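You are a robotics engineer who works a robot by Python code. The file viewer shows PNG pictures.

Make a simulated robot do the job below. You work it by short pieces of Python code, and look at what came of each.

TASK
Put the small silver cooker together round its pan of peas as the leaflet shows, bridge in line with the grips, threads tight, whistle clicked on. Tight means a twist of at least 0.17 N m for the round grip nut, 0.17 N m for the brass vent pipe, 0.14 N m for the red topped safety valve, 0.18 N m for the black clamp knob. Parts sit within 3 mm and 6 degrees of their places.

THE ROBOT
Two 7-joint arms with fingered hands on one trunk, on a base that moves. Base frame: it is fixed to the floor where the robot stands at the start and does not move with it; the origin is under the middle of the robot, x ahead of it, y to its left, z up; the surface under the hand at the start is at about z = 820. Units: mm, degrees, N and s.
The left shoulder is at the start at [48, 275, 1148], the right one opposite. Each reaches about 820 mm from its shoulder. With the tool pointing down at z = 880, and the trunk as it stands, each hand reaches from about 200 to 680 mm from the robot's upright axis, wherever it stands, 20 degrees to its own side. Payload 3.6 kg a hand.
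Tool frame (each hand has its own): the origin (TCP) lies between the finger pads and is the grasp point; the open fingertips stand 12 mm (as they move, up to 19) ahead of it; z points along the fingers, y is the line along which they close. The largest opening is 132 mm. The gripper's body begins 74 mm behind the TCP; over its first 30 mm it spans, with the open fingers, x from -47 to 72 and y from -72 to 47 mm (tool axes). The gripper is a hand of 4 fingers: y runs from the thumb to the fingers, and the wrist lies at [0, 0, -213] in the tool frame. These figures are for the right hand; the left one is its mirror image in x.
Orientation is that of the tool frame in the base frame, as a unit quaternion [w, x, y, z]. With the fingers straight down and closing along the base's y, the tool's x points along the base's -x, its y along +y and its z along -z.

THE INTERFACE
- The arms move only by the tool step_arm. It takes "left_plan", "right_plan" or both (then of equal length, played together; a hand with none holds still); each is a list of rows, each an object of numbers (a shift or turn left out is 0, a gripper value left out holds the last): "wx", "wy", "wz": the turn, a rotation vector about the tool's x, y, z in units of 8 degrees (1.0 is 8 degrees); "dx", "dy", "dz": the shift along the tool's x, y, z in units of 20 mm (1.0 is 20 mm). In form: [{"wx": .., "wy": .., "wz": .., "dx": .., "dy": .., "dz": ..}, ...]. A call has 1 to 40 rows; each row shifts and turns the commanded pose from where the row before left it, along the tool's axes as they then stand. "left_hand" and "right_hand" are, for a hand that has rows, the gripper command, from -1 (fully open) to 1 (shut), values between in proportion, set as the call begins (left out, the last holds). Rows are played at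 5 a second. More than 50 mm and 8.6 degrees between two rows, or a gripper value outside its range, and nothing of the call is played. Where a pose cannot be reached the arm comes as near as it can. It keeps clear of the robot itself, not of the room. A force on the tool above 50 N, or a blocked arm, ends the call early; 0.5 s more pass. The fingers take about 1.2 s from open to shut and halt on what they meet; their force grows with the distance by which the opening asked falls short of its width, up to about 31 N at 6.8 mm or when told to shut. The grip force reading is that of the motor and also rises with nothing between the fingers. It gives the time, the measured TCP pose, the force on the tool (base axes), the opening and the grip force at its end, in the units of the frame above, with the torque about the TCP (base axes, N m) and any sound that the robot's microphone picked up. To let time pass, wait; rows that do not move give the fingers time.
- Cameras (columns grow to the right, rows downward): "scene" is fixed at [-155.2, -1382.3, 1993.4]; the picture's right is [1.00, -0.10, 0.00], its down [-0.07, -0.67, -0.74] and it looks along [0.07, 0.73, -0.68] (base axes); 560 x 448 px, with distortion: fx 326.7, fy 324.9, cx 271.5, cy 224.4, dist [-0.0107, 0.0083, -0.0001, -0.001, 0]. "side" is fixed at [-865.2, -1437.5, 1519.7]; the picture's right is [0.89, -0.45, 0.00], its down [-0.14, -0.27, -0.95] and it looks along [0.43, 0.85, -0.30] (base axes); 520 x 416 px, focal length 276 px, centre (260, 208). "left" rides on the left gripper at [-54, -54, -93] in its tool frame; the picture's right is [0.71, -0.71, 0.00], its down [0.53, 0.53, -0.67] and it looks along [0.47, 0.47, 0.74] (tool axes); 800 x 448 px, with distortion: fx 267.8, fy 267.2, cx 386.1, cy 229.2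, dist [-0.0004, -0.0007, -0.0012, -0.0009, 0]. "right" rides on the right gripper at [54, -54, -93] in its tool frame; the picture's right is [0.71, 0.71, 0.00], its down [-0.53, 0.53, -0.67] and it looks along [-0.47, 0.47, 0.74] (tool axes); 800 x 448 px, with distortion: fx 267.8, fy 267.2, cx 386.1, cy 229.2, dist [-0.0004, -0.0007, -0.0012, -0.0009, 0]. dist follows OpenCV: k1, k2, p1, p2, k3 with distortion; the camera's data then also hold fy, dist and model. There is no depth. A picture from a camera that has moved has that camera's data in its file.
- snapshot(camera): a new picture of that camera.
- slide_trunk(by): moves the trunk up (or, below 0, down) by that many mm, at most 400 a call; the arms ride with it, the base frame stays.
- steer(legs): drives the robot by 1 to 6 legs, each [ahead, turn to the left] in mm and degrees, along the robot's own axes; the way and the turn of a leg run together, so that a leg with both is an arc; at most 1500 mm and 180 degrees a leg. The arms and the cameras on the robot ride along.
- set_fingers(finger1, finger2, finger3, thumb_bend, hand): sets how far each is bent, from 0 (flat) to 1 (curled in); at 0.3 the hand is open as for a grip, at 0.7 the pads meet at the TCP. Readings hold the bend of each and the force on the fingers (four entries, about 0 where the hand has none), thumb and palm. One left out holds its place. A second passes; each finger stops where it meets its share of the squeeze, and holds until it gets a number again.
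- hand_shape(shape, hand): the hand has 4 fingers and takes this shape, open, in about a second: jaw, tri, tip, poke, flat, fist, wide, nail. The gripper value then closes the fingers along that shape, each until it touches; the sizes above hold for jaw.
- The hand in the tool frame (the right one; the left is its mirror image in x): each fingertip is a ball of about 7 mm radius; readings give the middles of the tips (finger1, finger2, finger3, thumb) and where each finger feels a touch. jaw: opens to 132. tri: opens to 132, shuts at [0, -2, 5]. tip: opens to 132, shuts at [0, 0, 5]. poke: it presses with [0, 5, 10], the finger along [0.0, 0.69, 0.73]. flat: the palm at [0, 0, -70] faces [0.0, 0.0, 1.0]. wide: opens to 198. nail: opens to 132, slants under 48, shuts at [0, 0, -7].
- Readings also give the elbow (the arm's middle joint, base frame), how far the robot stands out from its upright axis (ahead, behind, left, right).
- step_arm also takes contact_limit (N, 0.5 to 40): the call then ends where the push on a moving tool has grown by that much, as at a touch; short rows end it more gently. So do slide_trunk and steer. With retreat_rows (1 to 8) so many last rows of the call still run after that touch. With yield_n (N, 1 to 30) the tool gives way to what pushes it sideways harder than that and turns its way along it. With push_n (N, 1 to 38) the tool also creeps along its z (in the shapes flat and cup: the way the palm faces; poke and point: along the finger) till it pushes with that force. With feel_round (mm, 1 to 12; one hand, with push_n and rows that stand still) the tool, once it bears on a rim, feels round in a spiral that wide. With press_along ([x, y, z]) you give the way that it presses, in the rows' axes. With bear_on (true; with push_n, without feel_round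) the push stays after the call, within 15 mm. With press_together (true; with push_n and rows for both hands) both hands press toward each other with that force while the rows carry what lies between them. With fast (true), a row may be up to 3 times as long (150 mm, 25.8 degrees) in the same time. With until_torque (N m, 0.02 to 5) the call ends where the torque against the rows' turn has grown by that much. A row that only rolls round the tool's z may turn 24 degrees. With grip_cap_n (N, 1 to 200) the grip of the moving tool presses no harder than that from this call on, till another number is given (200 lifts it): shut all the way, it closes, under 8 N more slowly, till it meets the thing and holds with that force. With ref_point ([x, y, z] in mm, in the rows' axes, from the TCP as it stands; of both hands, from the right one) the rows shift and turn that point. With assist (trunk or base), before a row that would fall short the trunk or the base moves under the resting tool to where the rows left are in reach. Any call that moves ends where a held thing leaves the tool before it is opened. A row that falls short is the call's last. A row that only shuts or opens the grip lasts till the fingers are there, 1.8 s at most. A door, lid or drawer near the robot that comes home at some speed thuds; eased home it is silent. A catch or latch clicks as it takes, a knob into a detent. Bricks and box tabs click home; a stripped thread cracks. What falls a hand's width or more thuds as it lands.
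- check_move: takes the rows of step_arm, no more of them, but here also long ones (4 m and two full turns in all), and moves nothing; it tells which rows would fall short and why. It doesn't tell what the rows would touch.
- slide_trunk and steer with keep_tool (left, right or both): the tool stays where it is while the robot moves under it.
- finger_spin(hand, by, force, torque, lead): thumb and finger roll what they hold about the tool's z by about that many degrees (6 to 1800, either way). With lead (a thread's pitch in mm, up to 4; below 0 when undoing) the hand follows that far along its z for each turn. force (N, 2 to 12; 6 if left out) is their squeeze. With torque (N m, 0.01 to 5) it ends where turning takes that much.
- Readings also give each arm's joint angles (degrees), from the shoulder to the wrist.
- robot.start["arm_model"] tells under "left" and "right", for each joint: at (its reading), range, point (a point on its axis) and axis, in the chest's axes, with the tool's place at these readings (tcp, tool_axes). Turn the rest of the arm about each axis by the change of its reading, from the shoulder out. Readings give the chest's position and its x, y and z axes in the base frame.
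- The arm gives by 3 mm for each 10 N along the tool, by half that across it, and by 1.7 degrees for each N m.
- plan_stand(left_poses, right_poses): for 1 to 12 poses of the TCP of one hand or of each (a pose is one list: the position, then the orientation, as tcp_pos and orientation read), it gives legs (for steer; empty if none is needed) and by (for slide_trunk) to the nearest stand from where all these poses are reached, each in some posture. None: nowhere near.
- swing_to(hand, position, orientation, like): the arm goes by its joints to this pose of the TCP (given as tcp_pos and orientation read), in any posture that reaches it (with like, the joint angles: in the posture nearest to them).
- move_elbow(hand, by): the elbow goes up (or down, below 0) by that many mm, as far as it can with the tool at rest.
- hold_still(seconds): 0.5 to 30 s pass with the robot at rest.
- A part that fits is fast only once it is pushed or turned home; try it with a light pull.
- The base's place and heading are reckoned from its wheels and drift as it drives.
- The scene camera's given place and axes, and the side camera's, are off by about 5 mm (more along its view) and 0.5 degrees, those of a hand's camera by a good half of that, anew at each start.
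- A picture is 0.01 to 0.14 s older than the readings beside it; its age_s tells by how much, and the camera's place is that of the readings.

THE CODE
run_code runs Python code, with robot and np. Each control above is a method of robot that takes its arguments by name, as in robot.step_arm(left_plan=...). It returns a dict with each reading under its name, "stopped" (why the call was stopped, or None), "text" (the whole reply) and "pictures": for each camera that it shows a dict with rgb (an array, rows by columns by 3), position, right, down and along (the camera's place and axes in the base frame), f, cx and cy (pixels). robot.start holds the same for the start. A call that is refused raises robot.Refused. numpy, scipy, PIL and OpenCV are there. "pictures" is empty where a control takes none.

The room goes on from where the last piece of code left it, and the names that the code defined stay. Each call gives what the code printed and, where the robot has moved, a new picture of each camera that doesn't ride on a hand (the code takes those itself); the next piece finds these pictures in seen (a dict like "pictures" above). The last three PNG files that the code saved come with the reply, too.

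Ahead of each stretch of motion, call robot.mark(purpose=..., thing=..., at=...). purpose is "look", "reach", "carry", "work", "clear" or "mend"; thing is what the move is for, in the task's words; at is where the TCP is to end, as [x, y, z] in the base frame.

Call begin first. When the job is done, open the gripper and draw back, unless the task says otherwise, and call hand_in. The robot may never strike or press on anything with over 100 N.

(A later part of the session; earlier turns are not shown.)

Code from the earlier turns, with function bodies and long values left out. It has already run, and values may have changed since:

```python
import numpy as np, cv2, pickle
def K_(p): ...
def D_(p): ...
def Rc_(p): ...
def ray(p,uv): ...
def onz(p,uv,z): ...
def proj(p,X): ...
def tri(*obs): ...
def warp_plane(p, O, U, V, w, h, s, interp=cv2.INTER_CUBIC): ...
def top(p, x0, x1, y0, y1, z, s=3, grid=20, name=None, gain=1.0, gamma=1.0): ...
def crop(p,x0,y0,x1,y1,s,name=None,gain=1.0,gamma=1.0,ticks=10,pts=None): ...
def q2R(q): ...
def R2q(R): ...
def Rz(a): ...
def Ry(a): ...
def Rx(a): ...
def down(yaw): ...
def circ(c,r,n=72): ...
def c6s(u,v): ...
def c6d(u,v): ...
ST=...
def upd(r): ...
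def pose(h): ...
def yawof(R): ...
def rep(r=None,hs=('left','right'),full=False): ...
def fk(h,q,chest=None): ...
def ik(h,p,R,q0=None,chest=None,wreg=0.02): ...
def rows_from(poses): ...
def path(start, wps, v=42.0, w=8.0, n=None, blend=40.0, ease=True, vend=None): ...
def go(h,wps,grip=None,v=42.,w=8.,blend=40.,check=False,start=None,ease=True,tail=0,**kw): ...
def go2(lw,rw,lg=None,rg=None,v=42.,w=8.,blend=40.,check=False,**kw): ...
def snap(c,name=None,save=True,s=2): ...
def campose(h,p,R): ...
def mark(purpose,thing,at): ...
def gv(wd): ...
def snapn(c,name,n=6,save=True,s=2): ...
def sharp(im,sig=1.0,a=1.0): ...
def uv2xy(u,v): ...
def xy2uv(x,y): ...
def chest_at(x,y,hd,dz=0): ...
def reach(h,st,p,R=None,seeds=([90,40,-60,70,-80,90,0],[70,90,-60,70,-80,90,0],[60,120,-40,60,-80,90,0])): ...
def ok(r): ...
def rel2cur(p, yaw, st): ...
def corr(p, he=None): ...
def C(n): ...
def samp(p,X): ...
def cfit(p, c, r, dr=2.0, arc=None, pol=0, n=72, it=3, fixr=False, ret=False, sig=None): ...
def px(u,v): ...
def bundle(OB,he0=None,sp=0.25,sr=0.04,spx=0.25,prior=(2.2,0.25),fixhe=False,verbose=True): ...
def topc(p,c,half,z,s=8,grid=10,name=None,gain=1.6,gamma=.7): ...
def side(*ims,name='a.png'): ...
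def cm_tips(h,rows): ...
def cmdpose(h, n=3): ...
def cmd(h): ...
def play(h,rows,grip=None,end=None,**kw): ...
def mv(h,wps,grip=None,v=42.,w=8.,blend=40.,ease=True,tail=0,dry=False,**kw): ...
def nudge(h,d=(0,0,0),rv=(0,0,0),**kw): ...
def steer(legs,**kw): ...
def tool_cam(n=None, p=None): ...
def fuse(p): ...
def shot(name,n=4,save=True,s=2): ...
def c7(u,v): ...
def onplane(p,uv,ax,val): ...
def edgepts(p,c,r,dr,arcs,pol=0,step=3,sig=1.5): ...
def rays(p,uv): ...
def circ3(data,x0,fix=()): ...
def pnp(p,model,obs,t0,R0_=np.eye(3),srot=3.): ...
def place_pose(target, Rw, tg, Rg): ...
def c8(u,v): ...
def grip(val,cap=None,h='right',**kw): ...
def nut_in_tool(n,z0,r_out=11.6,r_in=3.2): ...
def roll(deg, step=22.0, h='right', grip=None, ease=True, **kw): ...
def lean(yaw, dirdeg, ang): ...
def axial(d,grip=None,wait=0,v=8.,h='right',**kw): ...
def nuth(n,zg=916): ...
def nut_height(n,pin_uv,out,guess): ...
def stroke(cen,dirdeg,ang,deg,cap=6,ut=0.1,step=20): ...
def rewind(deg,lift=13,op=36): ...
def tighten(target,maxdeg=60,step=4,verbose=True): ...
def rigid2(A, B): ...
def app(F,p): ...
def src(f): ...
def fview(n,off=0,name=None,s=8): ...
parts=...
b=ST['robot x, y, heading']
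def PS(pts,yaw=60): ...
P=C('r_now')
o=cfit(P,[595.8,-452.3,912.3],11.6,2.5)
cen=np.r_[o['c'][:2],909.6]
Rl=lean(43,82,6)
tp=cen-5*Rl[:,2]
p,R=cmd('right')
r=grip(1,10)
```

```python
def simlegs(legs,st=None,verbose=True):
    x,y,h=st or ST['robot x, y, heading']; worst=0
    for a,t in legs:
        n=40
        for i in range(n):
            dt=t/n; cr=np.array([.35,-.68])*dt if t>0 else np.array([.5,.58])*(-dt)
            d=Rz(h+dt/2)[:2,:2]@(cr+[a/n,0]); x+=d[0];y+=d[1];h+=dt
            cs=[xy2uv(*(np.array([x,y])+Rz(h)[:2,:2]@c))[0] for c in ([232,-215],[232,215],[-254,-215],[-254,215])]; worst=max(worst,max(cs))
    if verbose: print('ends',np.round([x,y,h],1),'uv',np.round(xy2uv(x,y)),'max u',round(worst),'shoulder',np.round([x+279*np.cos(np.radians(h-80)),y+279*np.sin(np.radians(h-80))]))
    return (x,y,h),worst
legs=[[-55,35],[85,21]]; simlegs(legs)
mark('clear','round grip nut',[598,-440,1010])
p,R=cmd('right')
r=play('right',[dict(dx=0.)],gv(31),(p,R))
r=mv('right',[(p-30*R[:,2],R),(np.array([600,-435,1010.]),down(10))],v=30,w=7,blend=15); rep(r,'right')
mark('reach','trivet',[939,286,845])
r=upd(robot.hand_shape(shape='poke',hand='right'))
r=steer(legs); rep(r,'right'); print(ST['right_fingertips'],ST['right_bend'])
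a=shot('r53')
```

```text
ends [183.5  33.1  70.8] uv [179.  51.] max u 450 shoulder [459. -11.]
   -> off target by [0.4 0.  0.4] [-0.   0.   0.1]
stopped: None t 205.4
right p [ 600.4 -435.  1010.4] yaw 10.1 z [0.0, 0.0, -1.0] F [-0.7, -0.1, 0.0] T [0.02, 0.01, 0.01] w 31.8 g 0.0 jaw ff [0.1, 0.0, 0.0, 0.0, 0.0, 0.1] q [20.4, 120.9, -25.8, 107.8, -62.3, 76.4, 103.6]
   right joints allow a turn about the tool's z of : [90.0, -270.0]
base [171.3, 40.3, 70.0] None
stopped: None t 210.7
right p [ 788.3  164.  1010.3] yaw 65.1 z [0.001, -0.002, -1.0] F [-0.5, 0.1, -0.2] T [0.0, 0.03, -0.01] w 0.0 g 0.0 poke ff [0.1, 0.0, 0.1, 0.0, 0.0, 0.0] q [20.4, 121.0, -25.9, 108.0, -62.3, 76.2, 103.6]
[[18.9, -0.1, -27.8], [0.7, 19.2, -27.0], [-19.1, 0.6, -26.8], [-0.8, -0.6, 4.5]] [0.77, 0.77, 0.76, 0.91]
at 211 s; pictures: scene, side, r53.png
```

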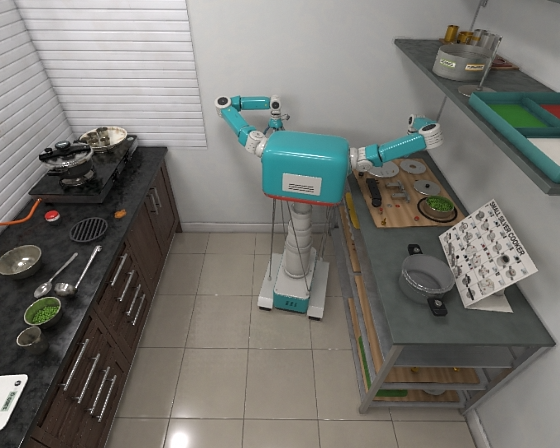

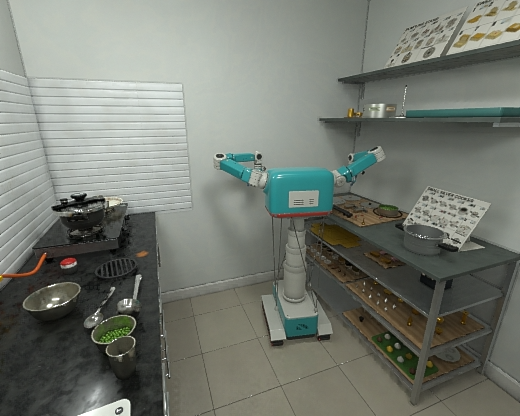

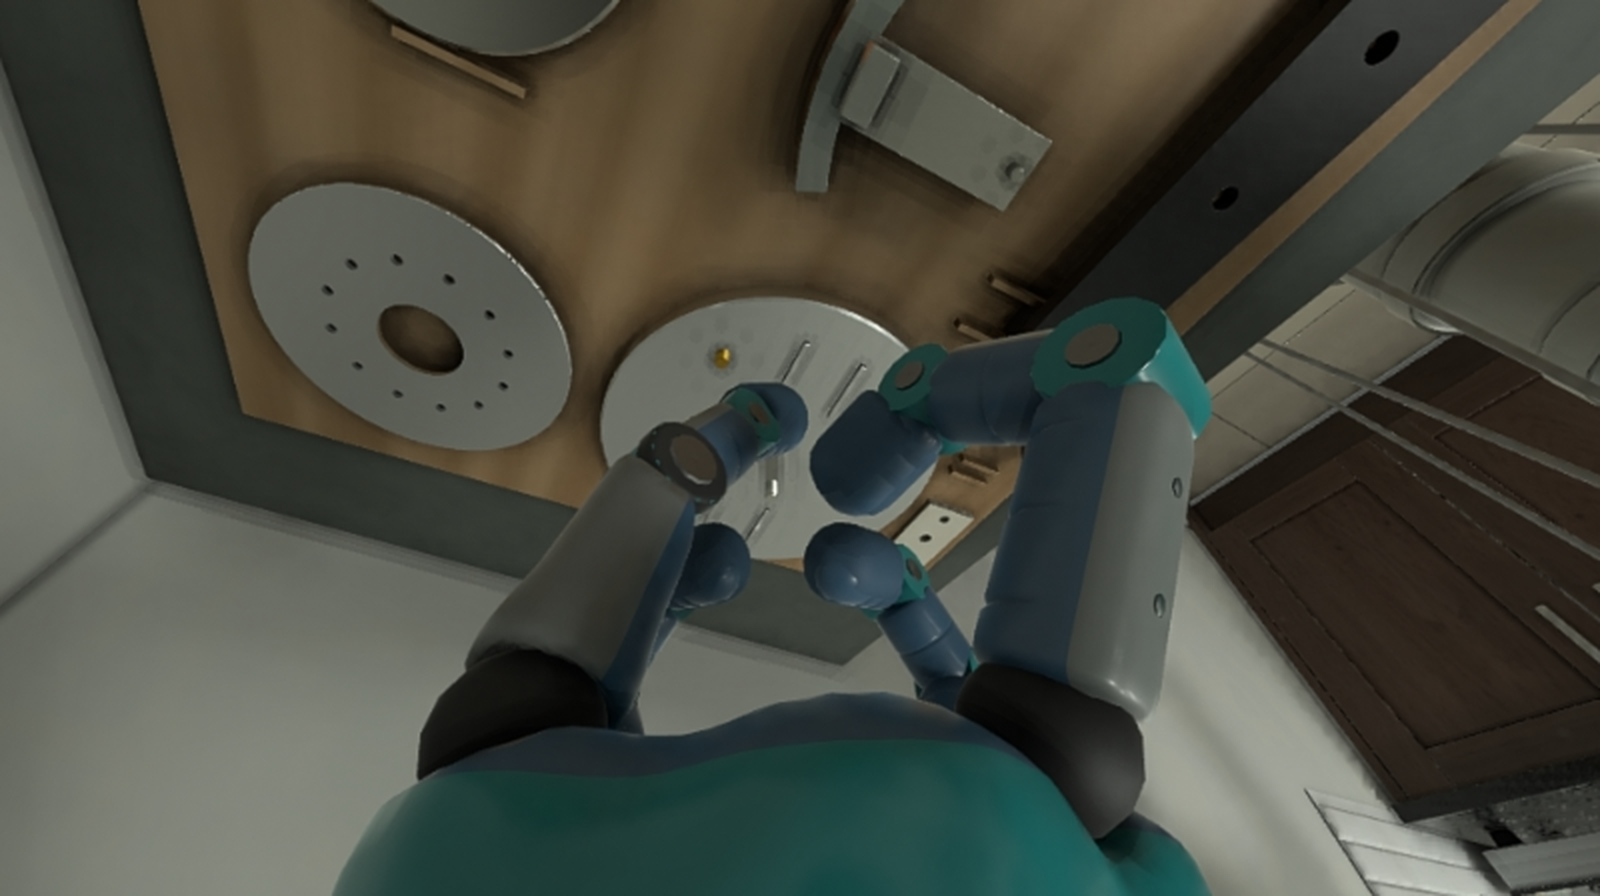

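```python
P=C('r53'); zt=843.5
c=onz(P,px(421,339),zt); o1=cfit(P,c,21.6,2.5); o2=cfit(P,o1['c'],79.3,4); print(o1,o2)
TV=o1['c'].copy()
r=upd(robot.set_fingers(finger2=0.66,thumb_bend=0.3,hand='right')); rep(r,'right'); print(ST['right_fingertips'],ST['right_bend'])
for yaw in (0,10,20):
    R=down(yaw); e=-R[:,1]; tp=TV+24*e; 
    mv('right',[(np.r_[tp[:2],900],R),(np.r_[tp[:2],844],R)],dry=True)
```

```text
{'c': array([946.57, 295.28, 843.5 ]), 'r': 21.10402791206807, 'med': 0.22641221366868258, 'n': 72, 'uv': array([210.41, 170.04])} {'c': array([946.65, 295.26, 843.5 ]), 'r': 79.14041495420709, 'med': 0.17661863614436868, 'n': 72, 'uv': array([210.33, 170.01])}
stopped: None t 212.0
right p [ 788.1  164.3 1009.8] yaw 65.3 z [-0.002, -0.004, -1.0] F [-0.3, -0.5, -0.3] T [-0.02, 0.0, -0.01] w 36.3 g 0.1 fingers ff [0.1, 0.1, 0.1, 0.0, 0.0, 0.0] q [20.1, 120.6, -25.3, 107.9, -62.5, 76.7, 103.9]
   left_mean force : [-0.27, -0.06, -0.18]
   right_mean force : [-0.15, 0.18, -0.03]
[[18.9, -0.1, -27.8], [-0.9, 11.3, -23.3], [-19.1, 0.6, -26.8], [-0.6, -25.4, 12.8]] [0.77, 0.8, 0.76, 0.3]
11 rows every row is in reach
right fingertips at the last pose, as now bent (base frame): [[928.0, 271.0, 871.0], [947.0, 282.0, 867.0], [966.0, 271.0, 871.0], [947.0, 245.0, 831.0]]
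10 rows every row is in reach
right fingertips at the last pose, as now bent (base frame): [[932.0, 268.0, 871.0], [949.0, 282.0, 867.0], [970.0, 275.0, 871.0], [955.0, 246.0, 831.0]]
9 rows every row is in reach
right fingertips at the last pose, as now bent (base frame): [[937.0, 266.0, 871.0], [951.0, 283.0, 867.0], [973.0, 279.0, 871.0], [964.0, 248.0, 831.0]]
at 212 s; pictures: scene, side
```

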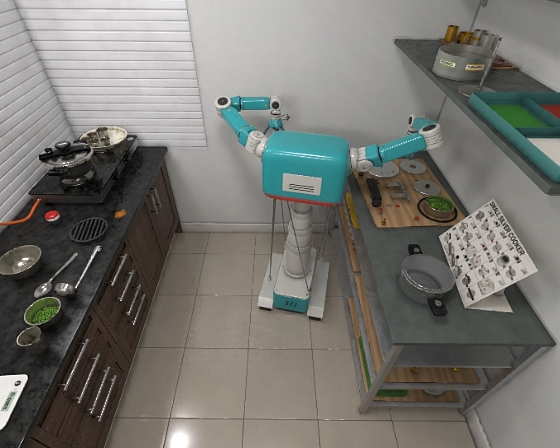

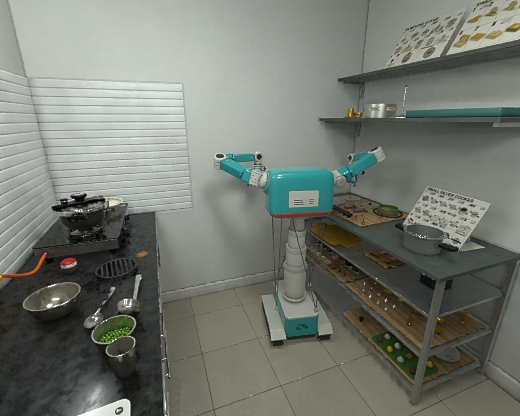

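```python
r=robot.snapshot(camera='right'); print(r['text']); upd(r)
a=shot('r54'); fview('r54',8,'a.png')
```

```text
taken
at 212 s; pictures: r54.png, a.png
```

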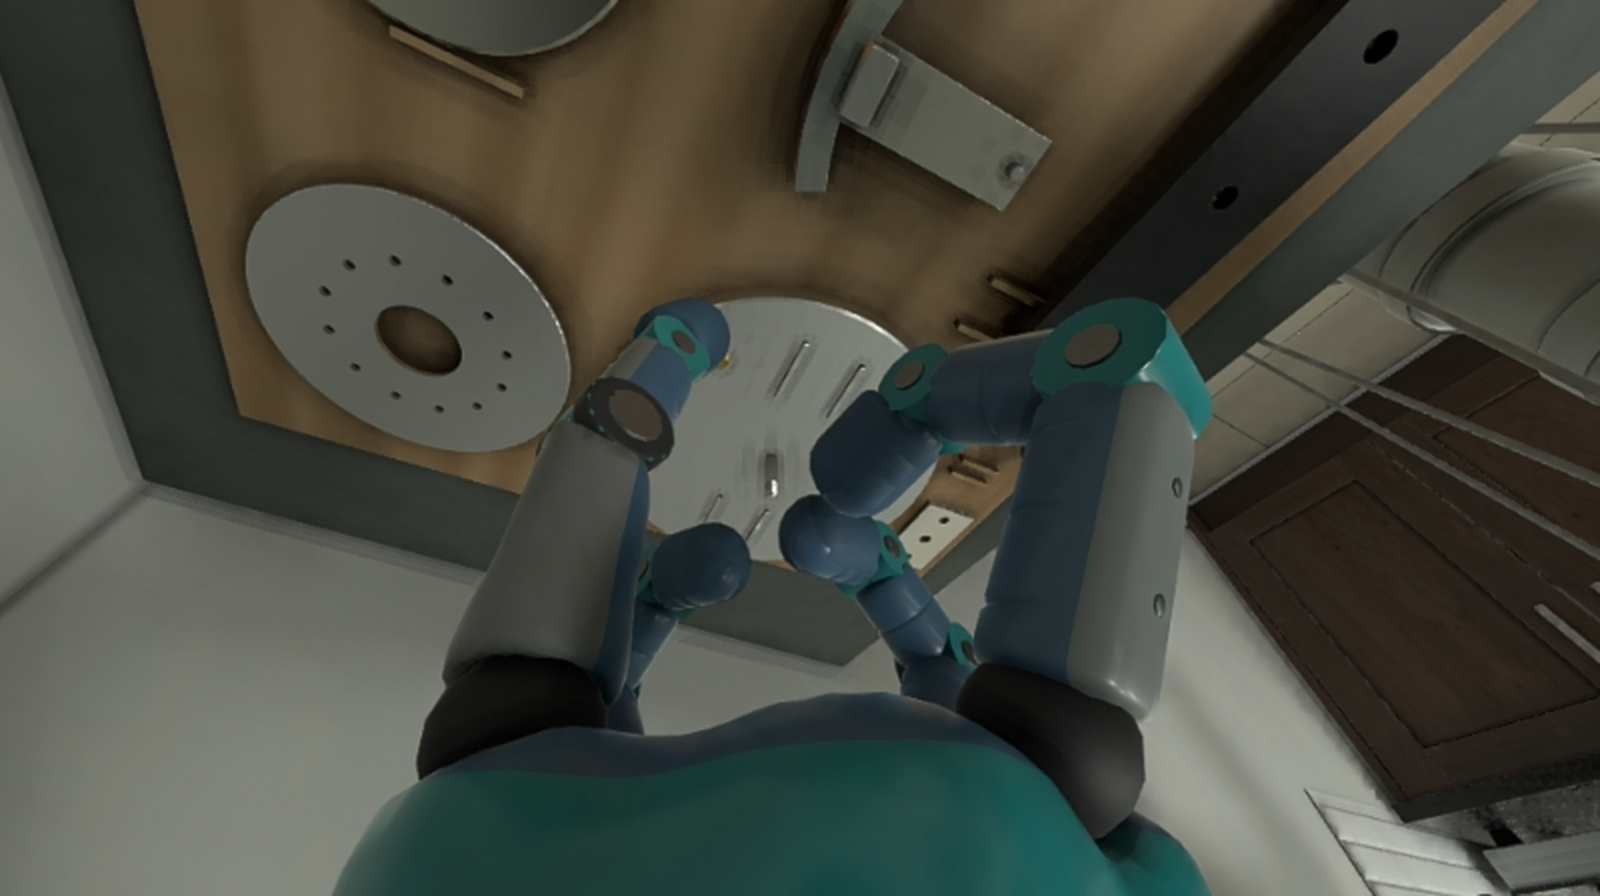

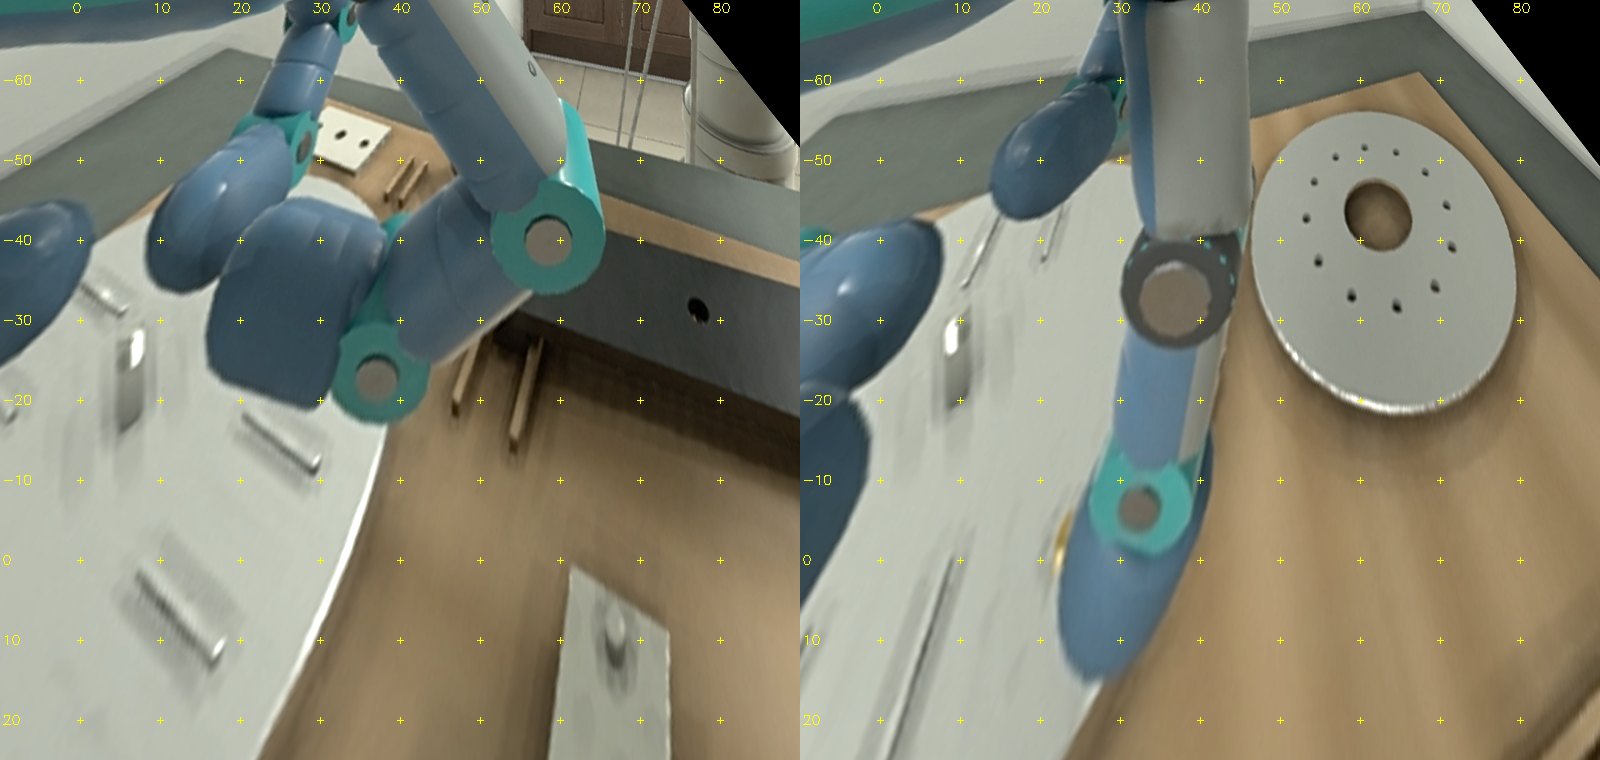

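```python
r=upd(robot.set_fingers(finger2=0.66,thumb_bend=0.3,hand='right')); print(ST['right_fingertips'],ST['right_bend'],ST['time_s']); print(r['text'])
```

```text
[[18.9, -0.1, -27.8], [-0.6, 1.3, -22.2], [-19.1, 0.6, -26.8], [0.6, -59.4, 10.5]] [0.77, 0.84, 0.76, 0.3] 213.3
time_s: 213.3
left_tcp_pos: [67.6, 415.7, 1038.8]
left_orientation: [-0.001, -0.574, 0.819, -0.001]
left_force: [0.1, -0.6, -0.2]
left_mean force: [0.15, 0.03, 0.06]
left_torque: [-0.01, 0.02, 0.04]
left_width: 132.0
left_grip_force: 0.0
left_shape: jaw
left_bend: [0.3, 0.3, 0.3, 0.3]
left_finger forces: [0.1, 0.0, 0.1, 0.0, 0.0, 0.0]
left_fingertips: [[-73.5, -0.4, 5.2], [0.1, 73.2, 4.7], [73.4, -0.9, 4.5], [0.6, -73.3, 5.2]]
left_joint angles: [93.0, 74.1, -64.0, 132.6, -67.6, 92.1, -9.8]
left_elbow: [-219.8, 443.0, 1233.1]
right_tcp_pos: [788.1, 164.0, 1010.2]
right_orientation: [-0.002, -0.539, 0.842, -0.001]
right_force: [-0.9, -0.4, 0.3]
right_mean force: [-0.43, 0.15, -0.02]
right_torque: [0.02, 0.01, -0.04]
right_width: 57.5
right_grip_force: 0.0
right_shape: fingers
right_bend: [0.77, 0.84, 0.76, 0.3]
right_finger forces: [0.0, 0.0, 0.0, 0.0, 0.0, 0.0]
right_fingertips: [[18.9, -0.1, -27.8], [-0.6, 1.3, -22.2], [-19.1, 0.6, -26.8], [0.6, -59.4, 10.5]]
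right_joint angles: [20.2, 120.7, -25.5, 108.0, -62.4, 76.6, 103.8]
right_elbow: [709.5, -105.2, 1273.2]
trunk travel left (down, up): [-401.0, 274.0]
robot x, y, heading: [174.5, 38.0, 70.0]
stands out: [400.0, 260.0, 569.0, 624.0]
chest position: [175.2, 48.5, 1123.9]
chest axes: [[0.3414, 0.9391, -0.0382], [-0.9398, 0.3417, 0.0], [0.0131, 0.0358, 0.9993]]
at 213 s; pictures: scene, side
```

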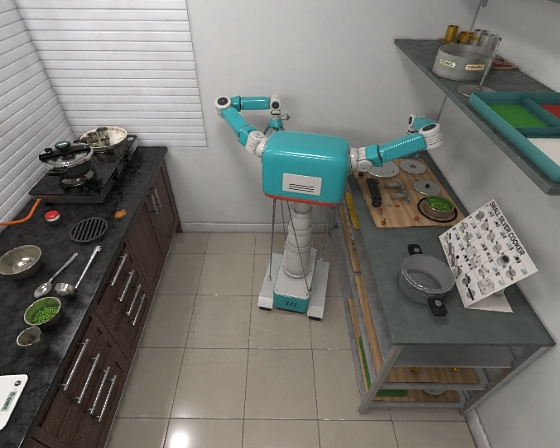

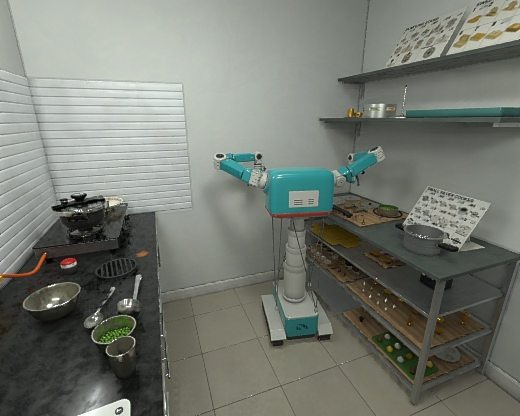

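```python
r=upd(robot.set_fingers(finger2=0.66,hand='right')); print(ST['right_fingertips'],ST['right_bend'],ST['time_s'])
```

```text
[[18.9, -0.1, -27.8], [0.1, -1.5, -16.6], [-19.1, 0.6, -26.8], [-0.1, -73.6, 4.6]] [0.77, 0.82, 0.76, 0.31] 214.6
at 215 s; pictures: scene, side
```

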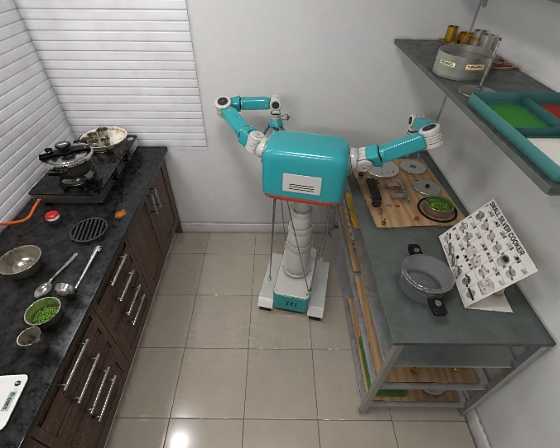

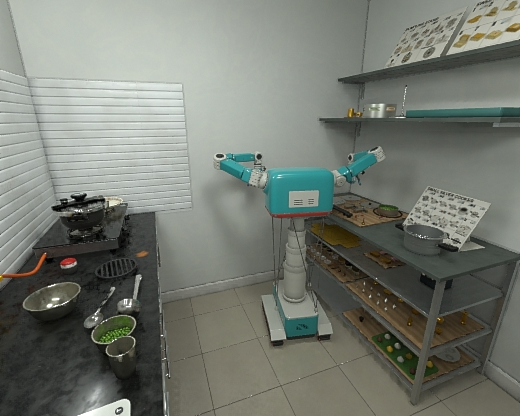

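```python
YT=5; R=down(YT); e=-R[:,1]; tp=np.r_[(TV+24*e)[:2],885]
mark('reach','trivet',[tp[0],tp[1],844])
r=mv('right',[(np.r_[tp[:2],920],R),(tp,R)],v=30,w=7); rep(r,'right'); print(ST['right_fingertips'],ST['right_bend'])
P=shot('r55'); o1=cfit(P,TV,21.4,3); print(o1, cfit(P,TV,79.2,4))
```

```text
-> off target by [ 1.14  0.23 -1.2 ] [-0.22 -0.12 -0.07]
stopped: None t 217.3
right p [949.8 271.6 883.8] yaw 4.9 z [0.002, -0.004, -1.0] F [-0.2, 0.4, 0.6] T [0.03, 0.02, 0.01] w 70.3 g 0.1 fingers ff [0.0, 0.0, 0.0, 0.0, 0.1, 0.0] q [51.3, 69.6, -34.2, 46.0, -105.1, 93.1, 138.1]
   right joints allow a turn about the tool's z of : [30.0, -310.0]
[[18.9, -0.1, -27.8], [0.1, 5.9, -1.2], [-19.1, 0.6, -26.8], [-0.6, -76.9, 4.4]] [0.77, 0.73, 0.76, 0.3]
{'c': array([947.56, 295.74, 843.5 ]), 'r': 21.20244774109089, 'med': 0.10279659250649154, 'n': 44, 'uv': array([415.38, 197.91])} {'c': array([947.49, 295.94, 843.5 ]), 'r': 78.58801844325188, 'med': 0.06619399738879395, 'n': 56, 'uv': array([415.66, 198.05])}
at 217 s; pictures: scene, side, r55.png
```

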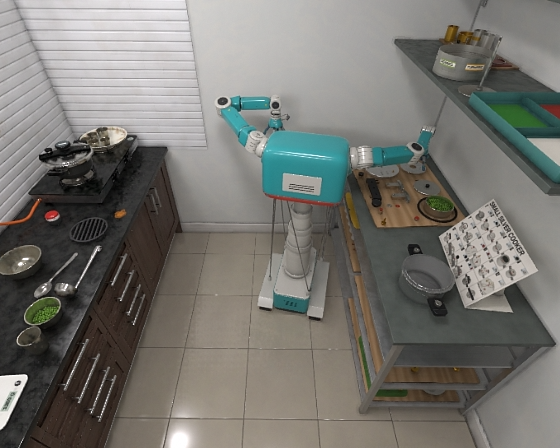

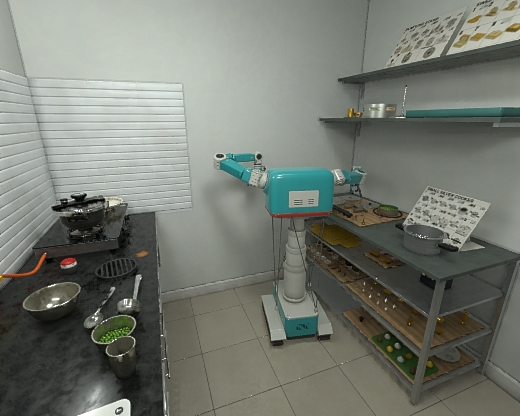

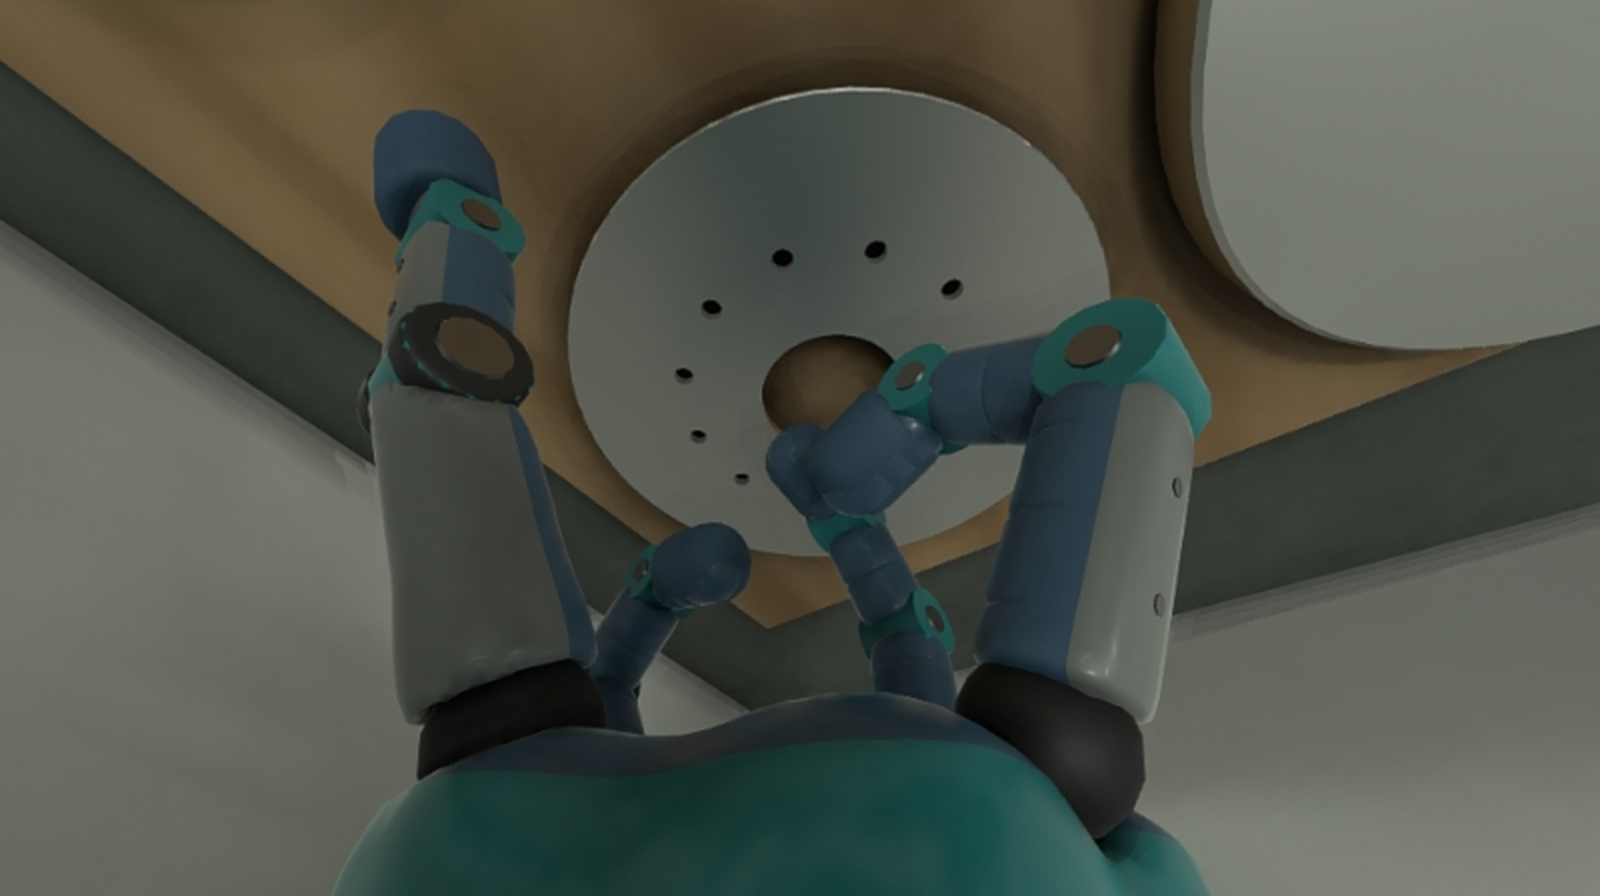

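```python
d=[]
for n in ('r53','r54','r55'):
    P=C(n); cc=cfit(P,TV,79,4)['c']; d.append((P,edgepts(P,cc,79,2.5,[(0,359)])))
print(circ3(d,np.r_[TV,79.]))
TV=np.r_[o1['c'][:2],843.5]
edir=YT-90; e=np.array([np.cos(np.radians(edir)),np.sin(np.radians(edir)),0])
R=lean(YT,edir+180,4)
f2=np.array([0,14.5,7.]); ball=np.r_[(TV+12*e)[:2],838.6]; tp=ball-R@f2
print(tp,'thumb at contact',tp+R@[0,-57,10.8])
r=mv('right',[(tp+[0,0,20],R)],v=4,ease=False); rep(r,'right'); print(ST['right_fingertips'],ST['right_bend'])
```

```text
(array([948.24, 297.82, 840.44,  80.28]), 0.254732737989265)
[949.83 269.87 846.59] thumb at contact [954.85 212.47 839.8 ]
   -> off target by [ 1.37 -1.37 -0.39] [-0.24 -0.06  0.05]
stopped: None t 218.8
right p [951.2 268.5 866.2] yaw 5.0 z [0.007, -0.074, -0.997] F [-0.9, -0.1, -0.6] T [-0.01, 0.0, -0.01] w 70.3 g 0.0 fingers ff [0.0, 0.0, 0.0, 0.1, 0.0, 0.0] q [53.7, 66.4, -37.4, 40.6, -108.0, 93.4, 136.4]
   right joints allow a turn about the tool's z of : [40.0, -310.0]
[[18.9, -0.1, -27.8], [0.1, 13.2, 5.2], [-19.1, 0.6, -26.8], [-0.6, -76.9, 4.4]] [0.77, 0.66, 0.76, 0.3]
at 219 s; pictures: scene, side
```

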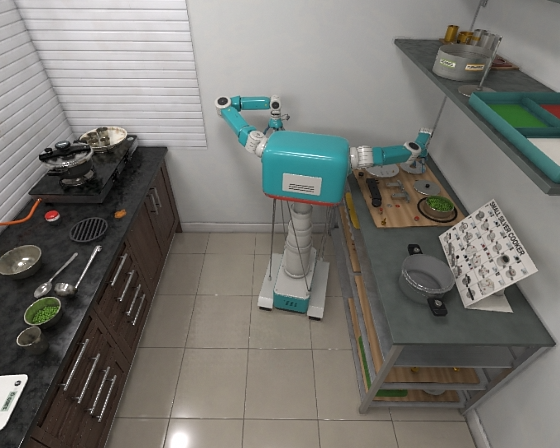

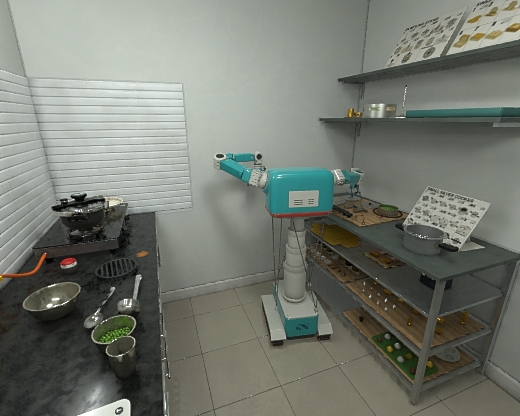

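```python
P=shot('r56')
def holes(P,c,z,a0=None):
    # small holes: 12 on r~45.5
    out={}
    for k in range(12):
        a=np.radians(A0+30*k); X=np.r_[c[:2]+45.3*np.array([np.cos(a),np.sin(a)]),z]
        o=cfit(P,X,2.7,1.8,pol=1,n=24)
        if o and o['n']>=20 and o['med']<.25 and 2<o['r']<3.4: out[k]=o['uv']
    return out
X=onz(C('r55'),px(782,258),843.5); A0=np.degrees(np.arctan2(*(X-TV)[[1,0]])); print(A0,np.linalg.norm(X-TV))
H={n:holes(C(n),cfit(C(n),TV,79,4)['c'],843.5) for n in ('r53','r54','r55','r56')}
Z=[]
for k in range(12):
    ob=[(C(n),H[n][k]) for n in H if k in H[n]]
    if len(ob)>=3 and (k in H['r55'] or k in H['r56']): X,e_=tri(*ob); Z.append(X); print(k,X,e_)
for z in (840,842,844): print(z,[np.round(np.r_[cfit(C(n),TV*[1,1,0]+[0,0,z],79.5,5)['c'][:2],cfit(C(n),TV*[1,1,0]+[0,0,z],79.5,5)['r']],1) for n in H])
```

```text
-110.12285852715449 45.3300288760019
0 [931.91 253.41 841.94] [0.2, 0.39, 0.34, 0.47]
1 [954.8  250.92 843.1 ] [0.2, 0.17, 0.4, 0.35]
3 [988.89 279.37 844.81] [0.12, 0.15, 0.12, 0.12]
4 [990.23 301.88 845.76] [0.2, 0.39, 0.7, 0.39]
5 [977.36 317.69 851.48] [0.57, 0.85, 1.96, 0.75]
7 [941.55 345.79 837.82] [0.26, 0.26, 0.09]
8 [919.08 334.18 839.54] [0.24, 0.43, 0.37]
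11 [912.77 267.33 841.15] [0.37, 0.43, 0.28, 0.65]
840 [array([948.4, 298. ,  80.2]), array([948.2, 298.3,  80.6]), array([948.7, 298.1,  80.6]), array([948.6, 297.4,  80.4])]
842 [array([947.4, 296.4,  79.6]), array([947.2, 296.8,  80. ]), array([948. , 296.9,  79.5]), array([947.8, 296.1,  79.1])]
844 [array([946.4, 294.9,  79. ]), array([946.2, 295.2,  79.4]), array([947.3, 295.6,  78.3]), array([947. , 294.8,  77.8])]
at 219 s; pictures: r56.png
```

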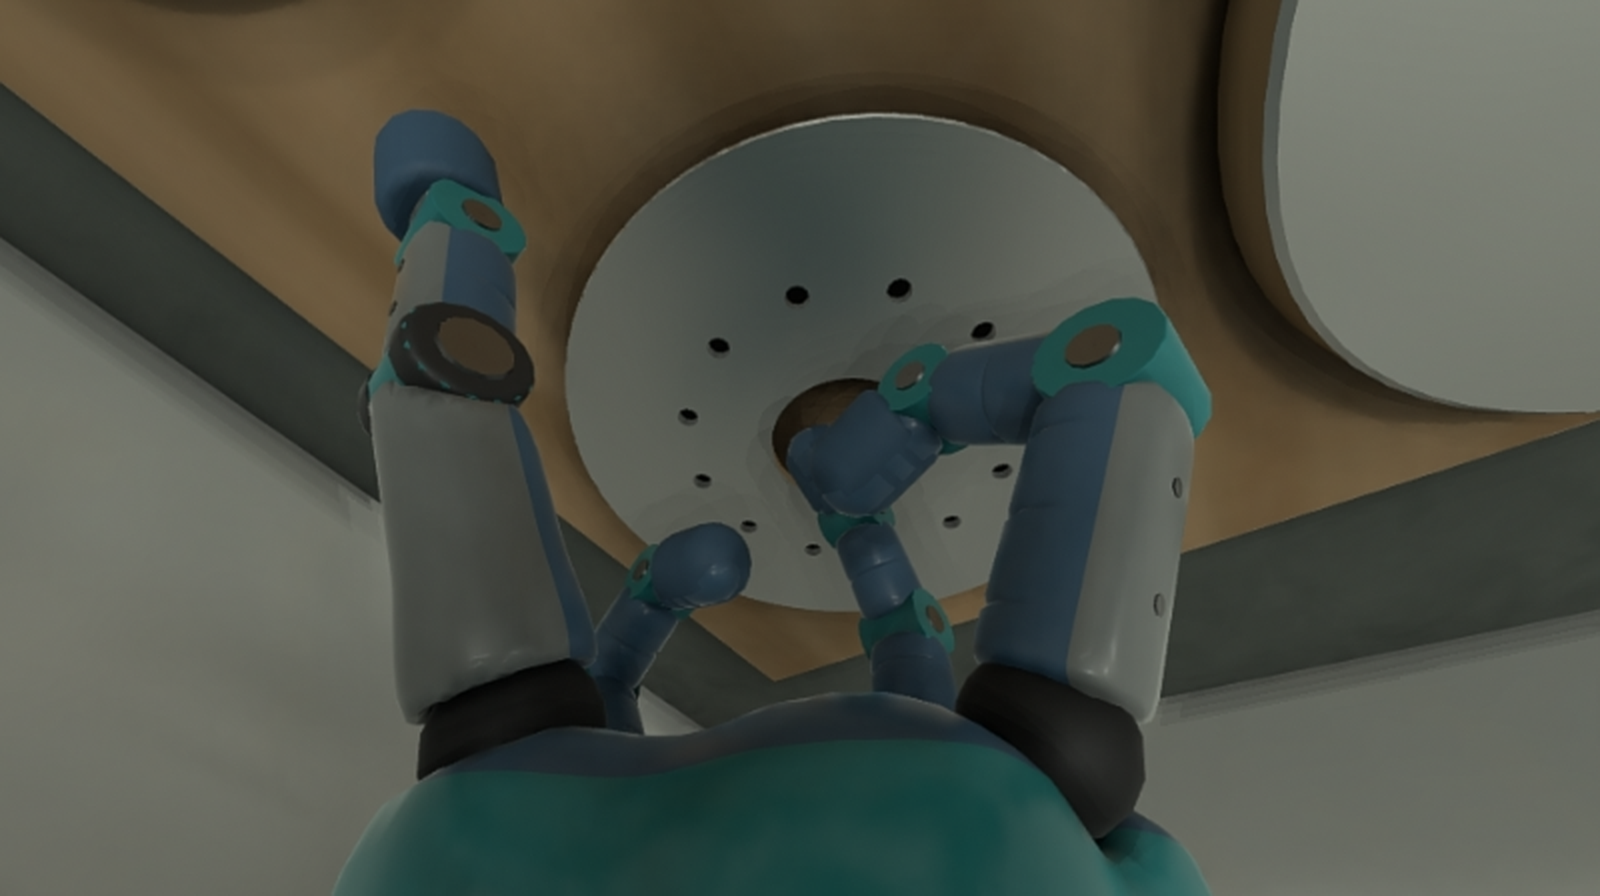

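```python
TV=np.array([948.4,297.4,840.7])
R=lean(YT,edir+180,5)
f2=np.array([0,13.3,5.4]); ball=np.r_[(TV+12*e)[:2],837.6]; tp=ball-R@f2
off=np.array([1.0,-0.6,-0.5])   # tracking offset seen at this reach
r=mv('right',[(tp-off*[1,1,0],R)],v=3,ease=False,contact_limit=2.5); rep(r,'right'); print(ST['right_fingertips'],ST['right_bend'])
p,Rm=pose('right'); print('ball',p+Rm@np.array(ST['right_fingertips'][1]))
```

```text
-> off target by [-1.16  0.38  0.06] [ 0.17  0.22 -0.07]
stopped: None t 220.9
right p [948.4 273.7 844.2] yaw 4.9 z [0.004, -0.084, -0.996] F [0.0, -0.6, 0.8] T [0.03, -0.03, 0.02] w 70.3 g 0.7 fingers ff [0.0, 1.1, 0.1, 0.1, 0.1, 0.0] q [53.9, 63.7, -38.5, 37.0, -108.9, 91.2, 135.4]
   right_touch : [None, [-1.1, 10.6, 13.5], None, None]
   right joints allow a turn about the tool's z of : [40.0, -300.0]
[[18.9, -0.1, -27.8], [0.1, 13.2, 5.2], [-19.1, 0.6, -26.8], [-0.6, -76.9, 4.4]] [0.77, 0.67, 0.76, 0.3]
ball [947.19 286.36 837.91]
at 221 s; pictures: scene, side
```

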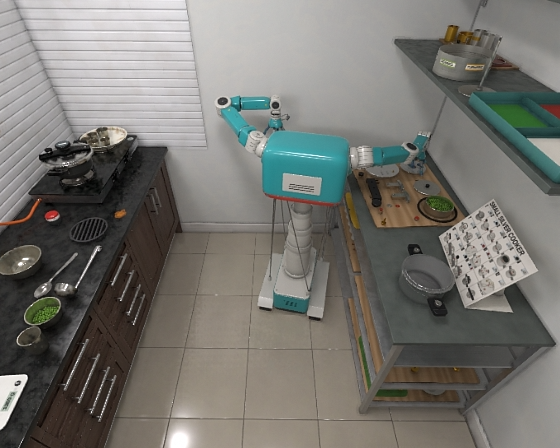

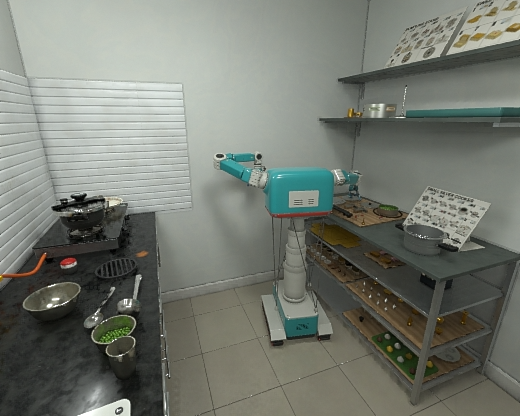

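```python
r=upd(robot.set_fingers(thumb_bend=0.47,hand='right')); rep(r,'right'); print(ST['right_fingertips'],ST['right_bend'])
P=shot('r57')
```

```text
stopped: None t 222.2
right p [948.2 274.1 843.8] yaw 4.9 z [0.004, -0.084, -0.996] F [-0.7, -0.3, 1.7] T [0.04, 0.01, 0.02] w 58.4 g 1.0 fingers ff [0.0, 1.6, 0.1, 0.0, 0.3, 0.0] q [54.1, 63.5, -38.5, 36.6, -109.0, 91.2, 135.2]
   left_mean force : [0.02, 0.12, -0.16]
   right_mean force : [0.06, -0.24, 1.58]
   right_touch : [None, [-0.9, 11.7, 13.2], None, None]
[[18.9, -0.1, -27.8], [0.2, 11.9, 4.9], [-19.1, 0.6, -26.8], [0.2, -61.1, 7.0]] [0.77, 0.66, 0.76, 0.46]
at 222 s; pictures: scene, side, r57.png
```

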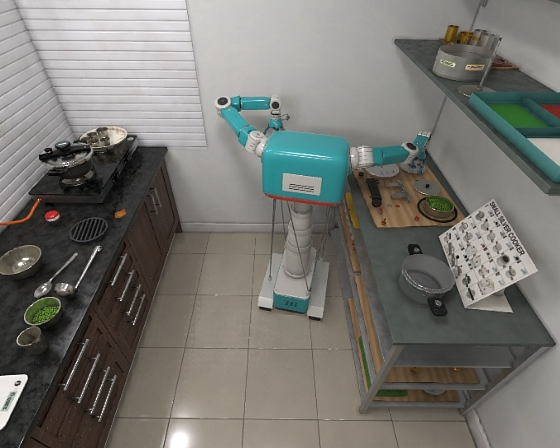

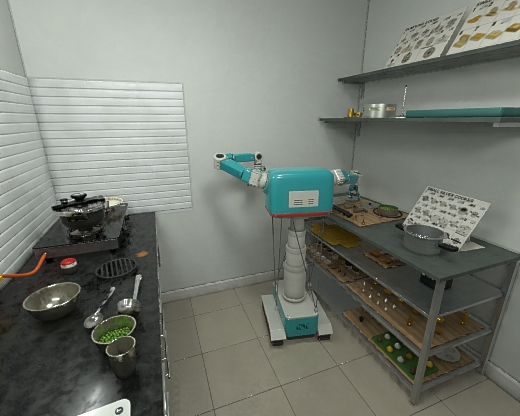

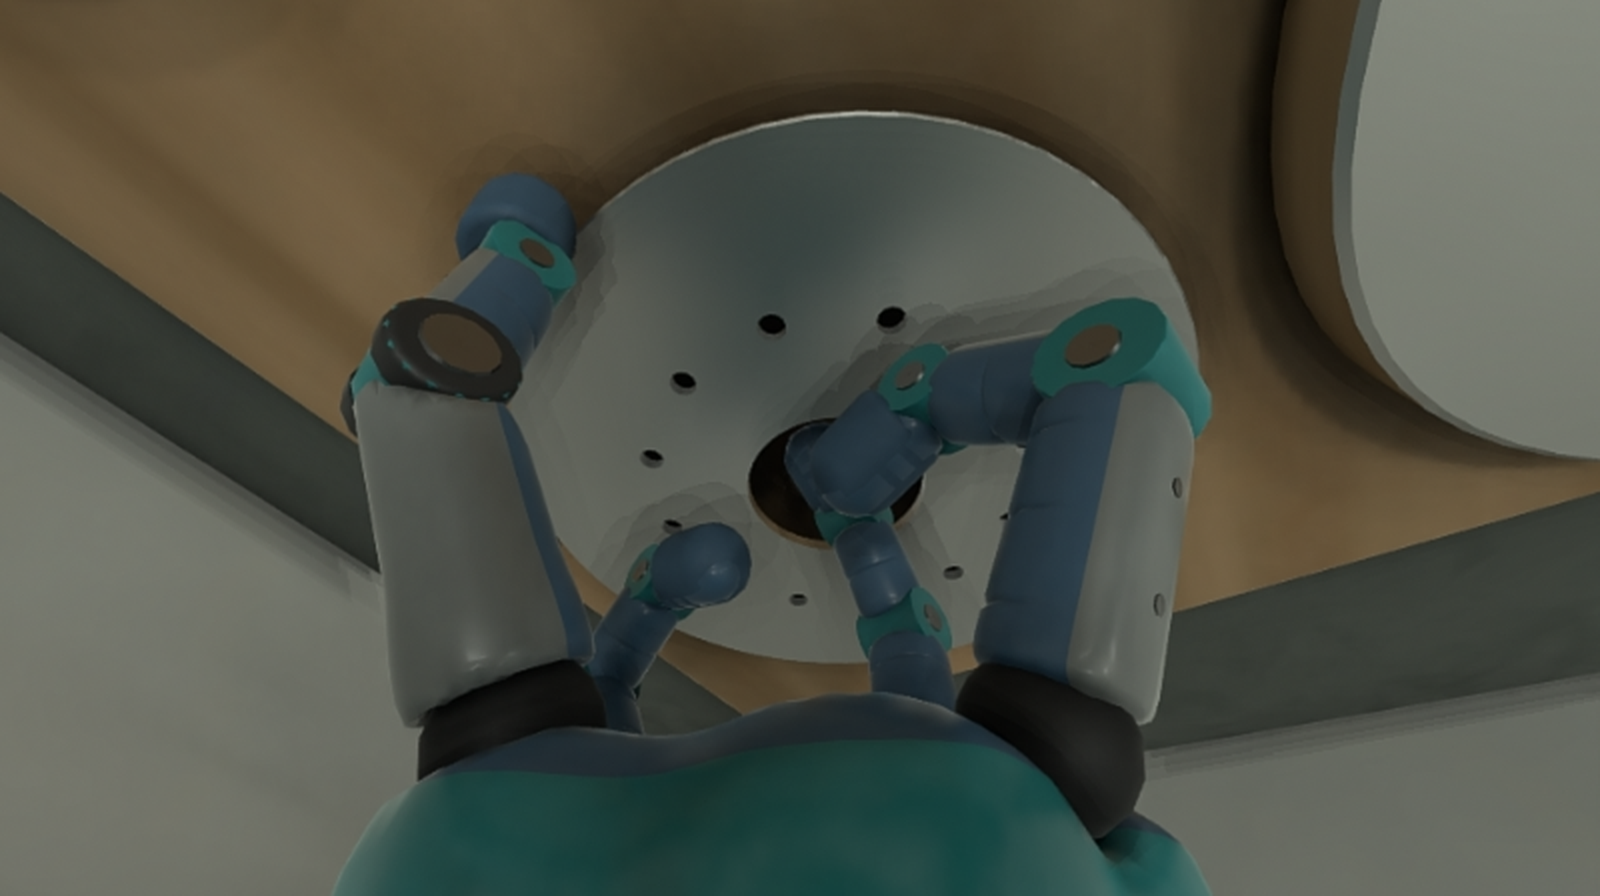

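```python
p,R=cmd('right'); f2=np.array([0,12.,5.]); ball=p+R@f2
R2=lean(YT,edir+180,1.8); tp=ball-R2@f2+[0,0,.2]
r=mv('right',[(tp,R2)],v=3,w=1.7,ease=False); rep(r,'right'); print(ST['right_fingertips'],ST['right_bend'])
p,Rm=pose('right'); print([p+Rm@np.array(ST['right_fingertips'][i]) for i in (1,3)])
```

```text
-> off target by [ 0.51  0.3  -0.59] [-0.02 -0.27 -0.07]
stopped: None t 223.1
right p [950.1 273.3 843.1] yaw 4.9 z [0.007, -0.032, -0.999] F [-0.5, -0.9, 1.8] T [0.02, 0.02, -0.04] w 45.5 g 6.5 fingers ff [0.1, 7.8, 0.0, 0.1, 4.4, 0.1] q [51.1, 65.5, -36.4, 40.7, -106.9, 89.4, 136.3]
   right_touch : [None, [0.2, 15.3, 9.3], None, [0.0, -42.9, 5.4]]
   right joints allow a turn about the tool's z of : [40.0, -310.0]
[[18.9, -0.1, -27.8], [-0.6, 17.3, 6.4], [-19.1, 0.6, -26.8], [0.2, -46.8, 5.7]] [0.77, 0.63, 0.76, 0.48]
[array([949.26, 290.38, 836.15]), array([953.96, 226.5 , 838.91])]
at 223 s; pictures: scene, side
```

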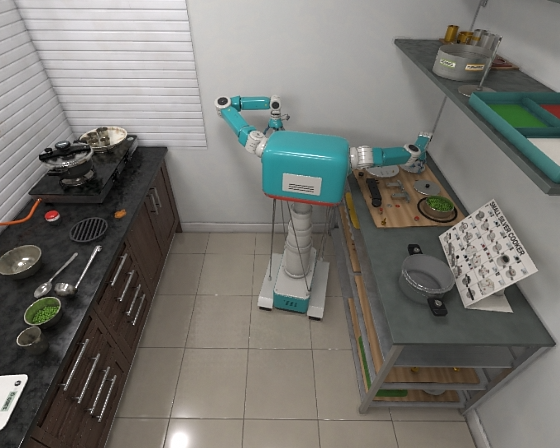

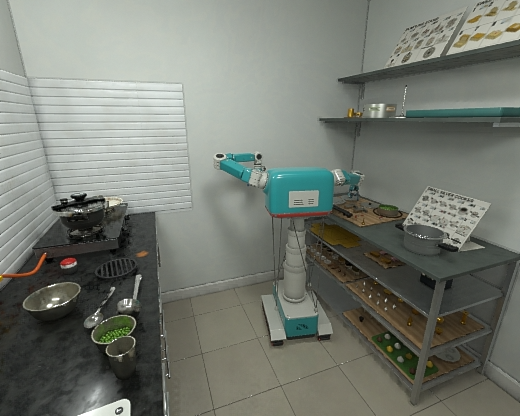

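```python
r=upd(robot.set_fingers(thumb_bend=0.50,hand='right')); rep(r,'right'); print(ST['right_fingertips'],ST['right_bend'])
P=shot('r58',save=False)
mark('carry','trivet',[577,-591,850])
r=nudge('right',(0,0,20),v=5,tail=2); rep(r,'right'); print(ST['right_fingertips'],ST['right_bend'])
P=shot('r59')
```

```text
stopped: None t 224.4
right p [948.5 274.1 842.9] yaw 4.8 z [0.005, -0.034, -0.999] F [0.9, -0.1, -0.5] T [0.0, 0.0, 0.05] w 43.7 g 0.9 fingers ff [0.0, 0.7, 0.0, 0.0, 0.6, 0.1] q [51.0, 65.4, -36.5, 40.6, -106.9, 89.3, 136.3]
   left_mean force : [0.03, 0.15, -0.07]
   right_mean force : [-0.12, 0.0, 2.09]
   right_touch : [None, [-0.4, 12.7, -6.7], None, None]
[[18.9, -0.1, -27.8], [0.0, 10.1, 3.6], [-19.1, 0.6, -26.8], [0.0, -45.7, 6.0]] [0.77, 0.69, 0.76, 0.47]
   -> off target by [  0.11   0.1  -18.99] [ 0.2  -0.14 -0.07]
stopped: stopped in row 2 (right hand): the held thing left the tool; the commanded pose is now the measured one t 225.2
right p [949.7 273.1 844.7] yaw 4.9 z [0.005, -0.028, -1.0] F [-0.9, 2.0, 2.1] T [0.05, 0.04, 0.03] w 38.1 g 2.0 fingers ff [0.1, 4.0, 0.0, 0.0, 0.2, 0.0] q [50.9, 65.6, -36.4, 40.9, -106.7, 89.3, 136.3]
   right_touch : [None, [-1.0, 15.2, 8.9], None, None]
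   right joints allow a turn about the tool's z of : [30.0, -310.0]
   stopped in row 2 (right hand) : the held thing left the tool; the commanded pose is now the measured one
[[18.9, -0.1, -27.8], [0.3, 16.6, 5.9], [-19.1, 0.6, -26.8], [-0.1, -37.2, 4.8]] [0.77, 0.64, 0.76, 0.51]
at 225 s; pictures: scene, side, r59.png
```

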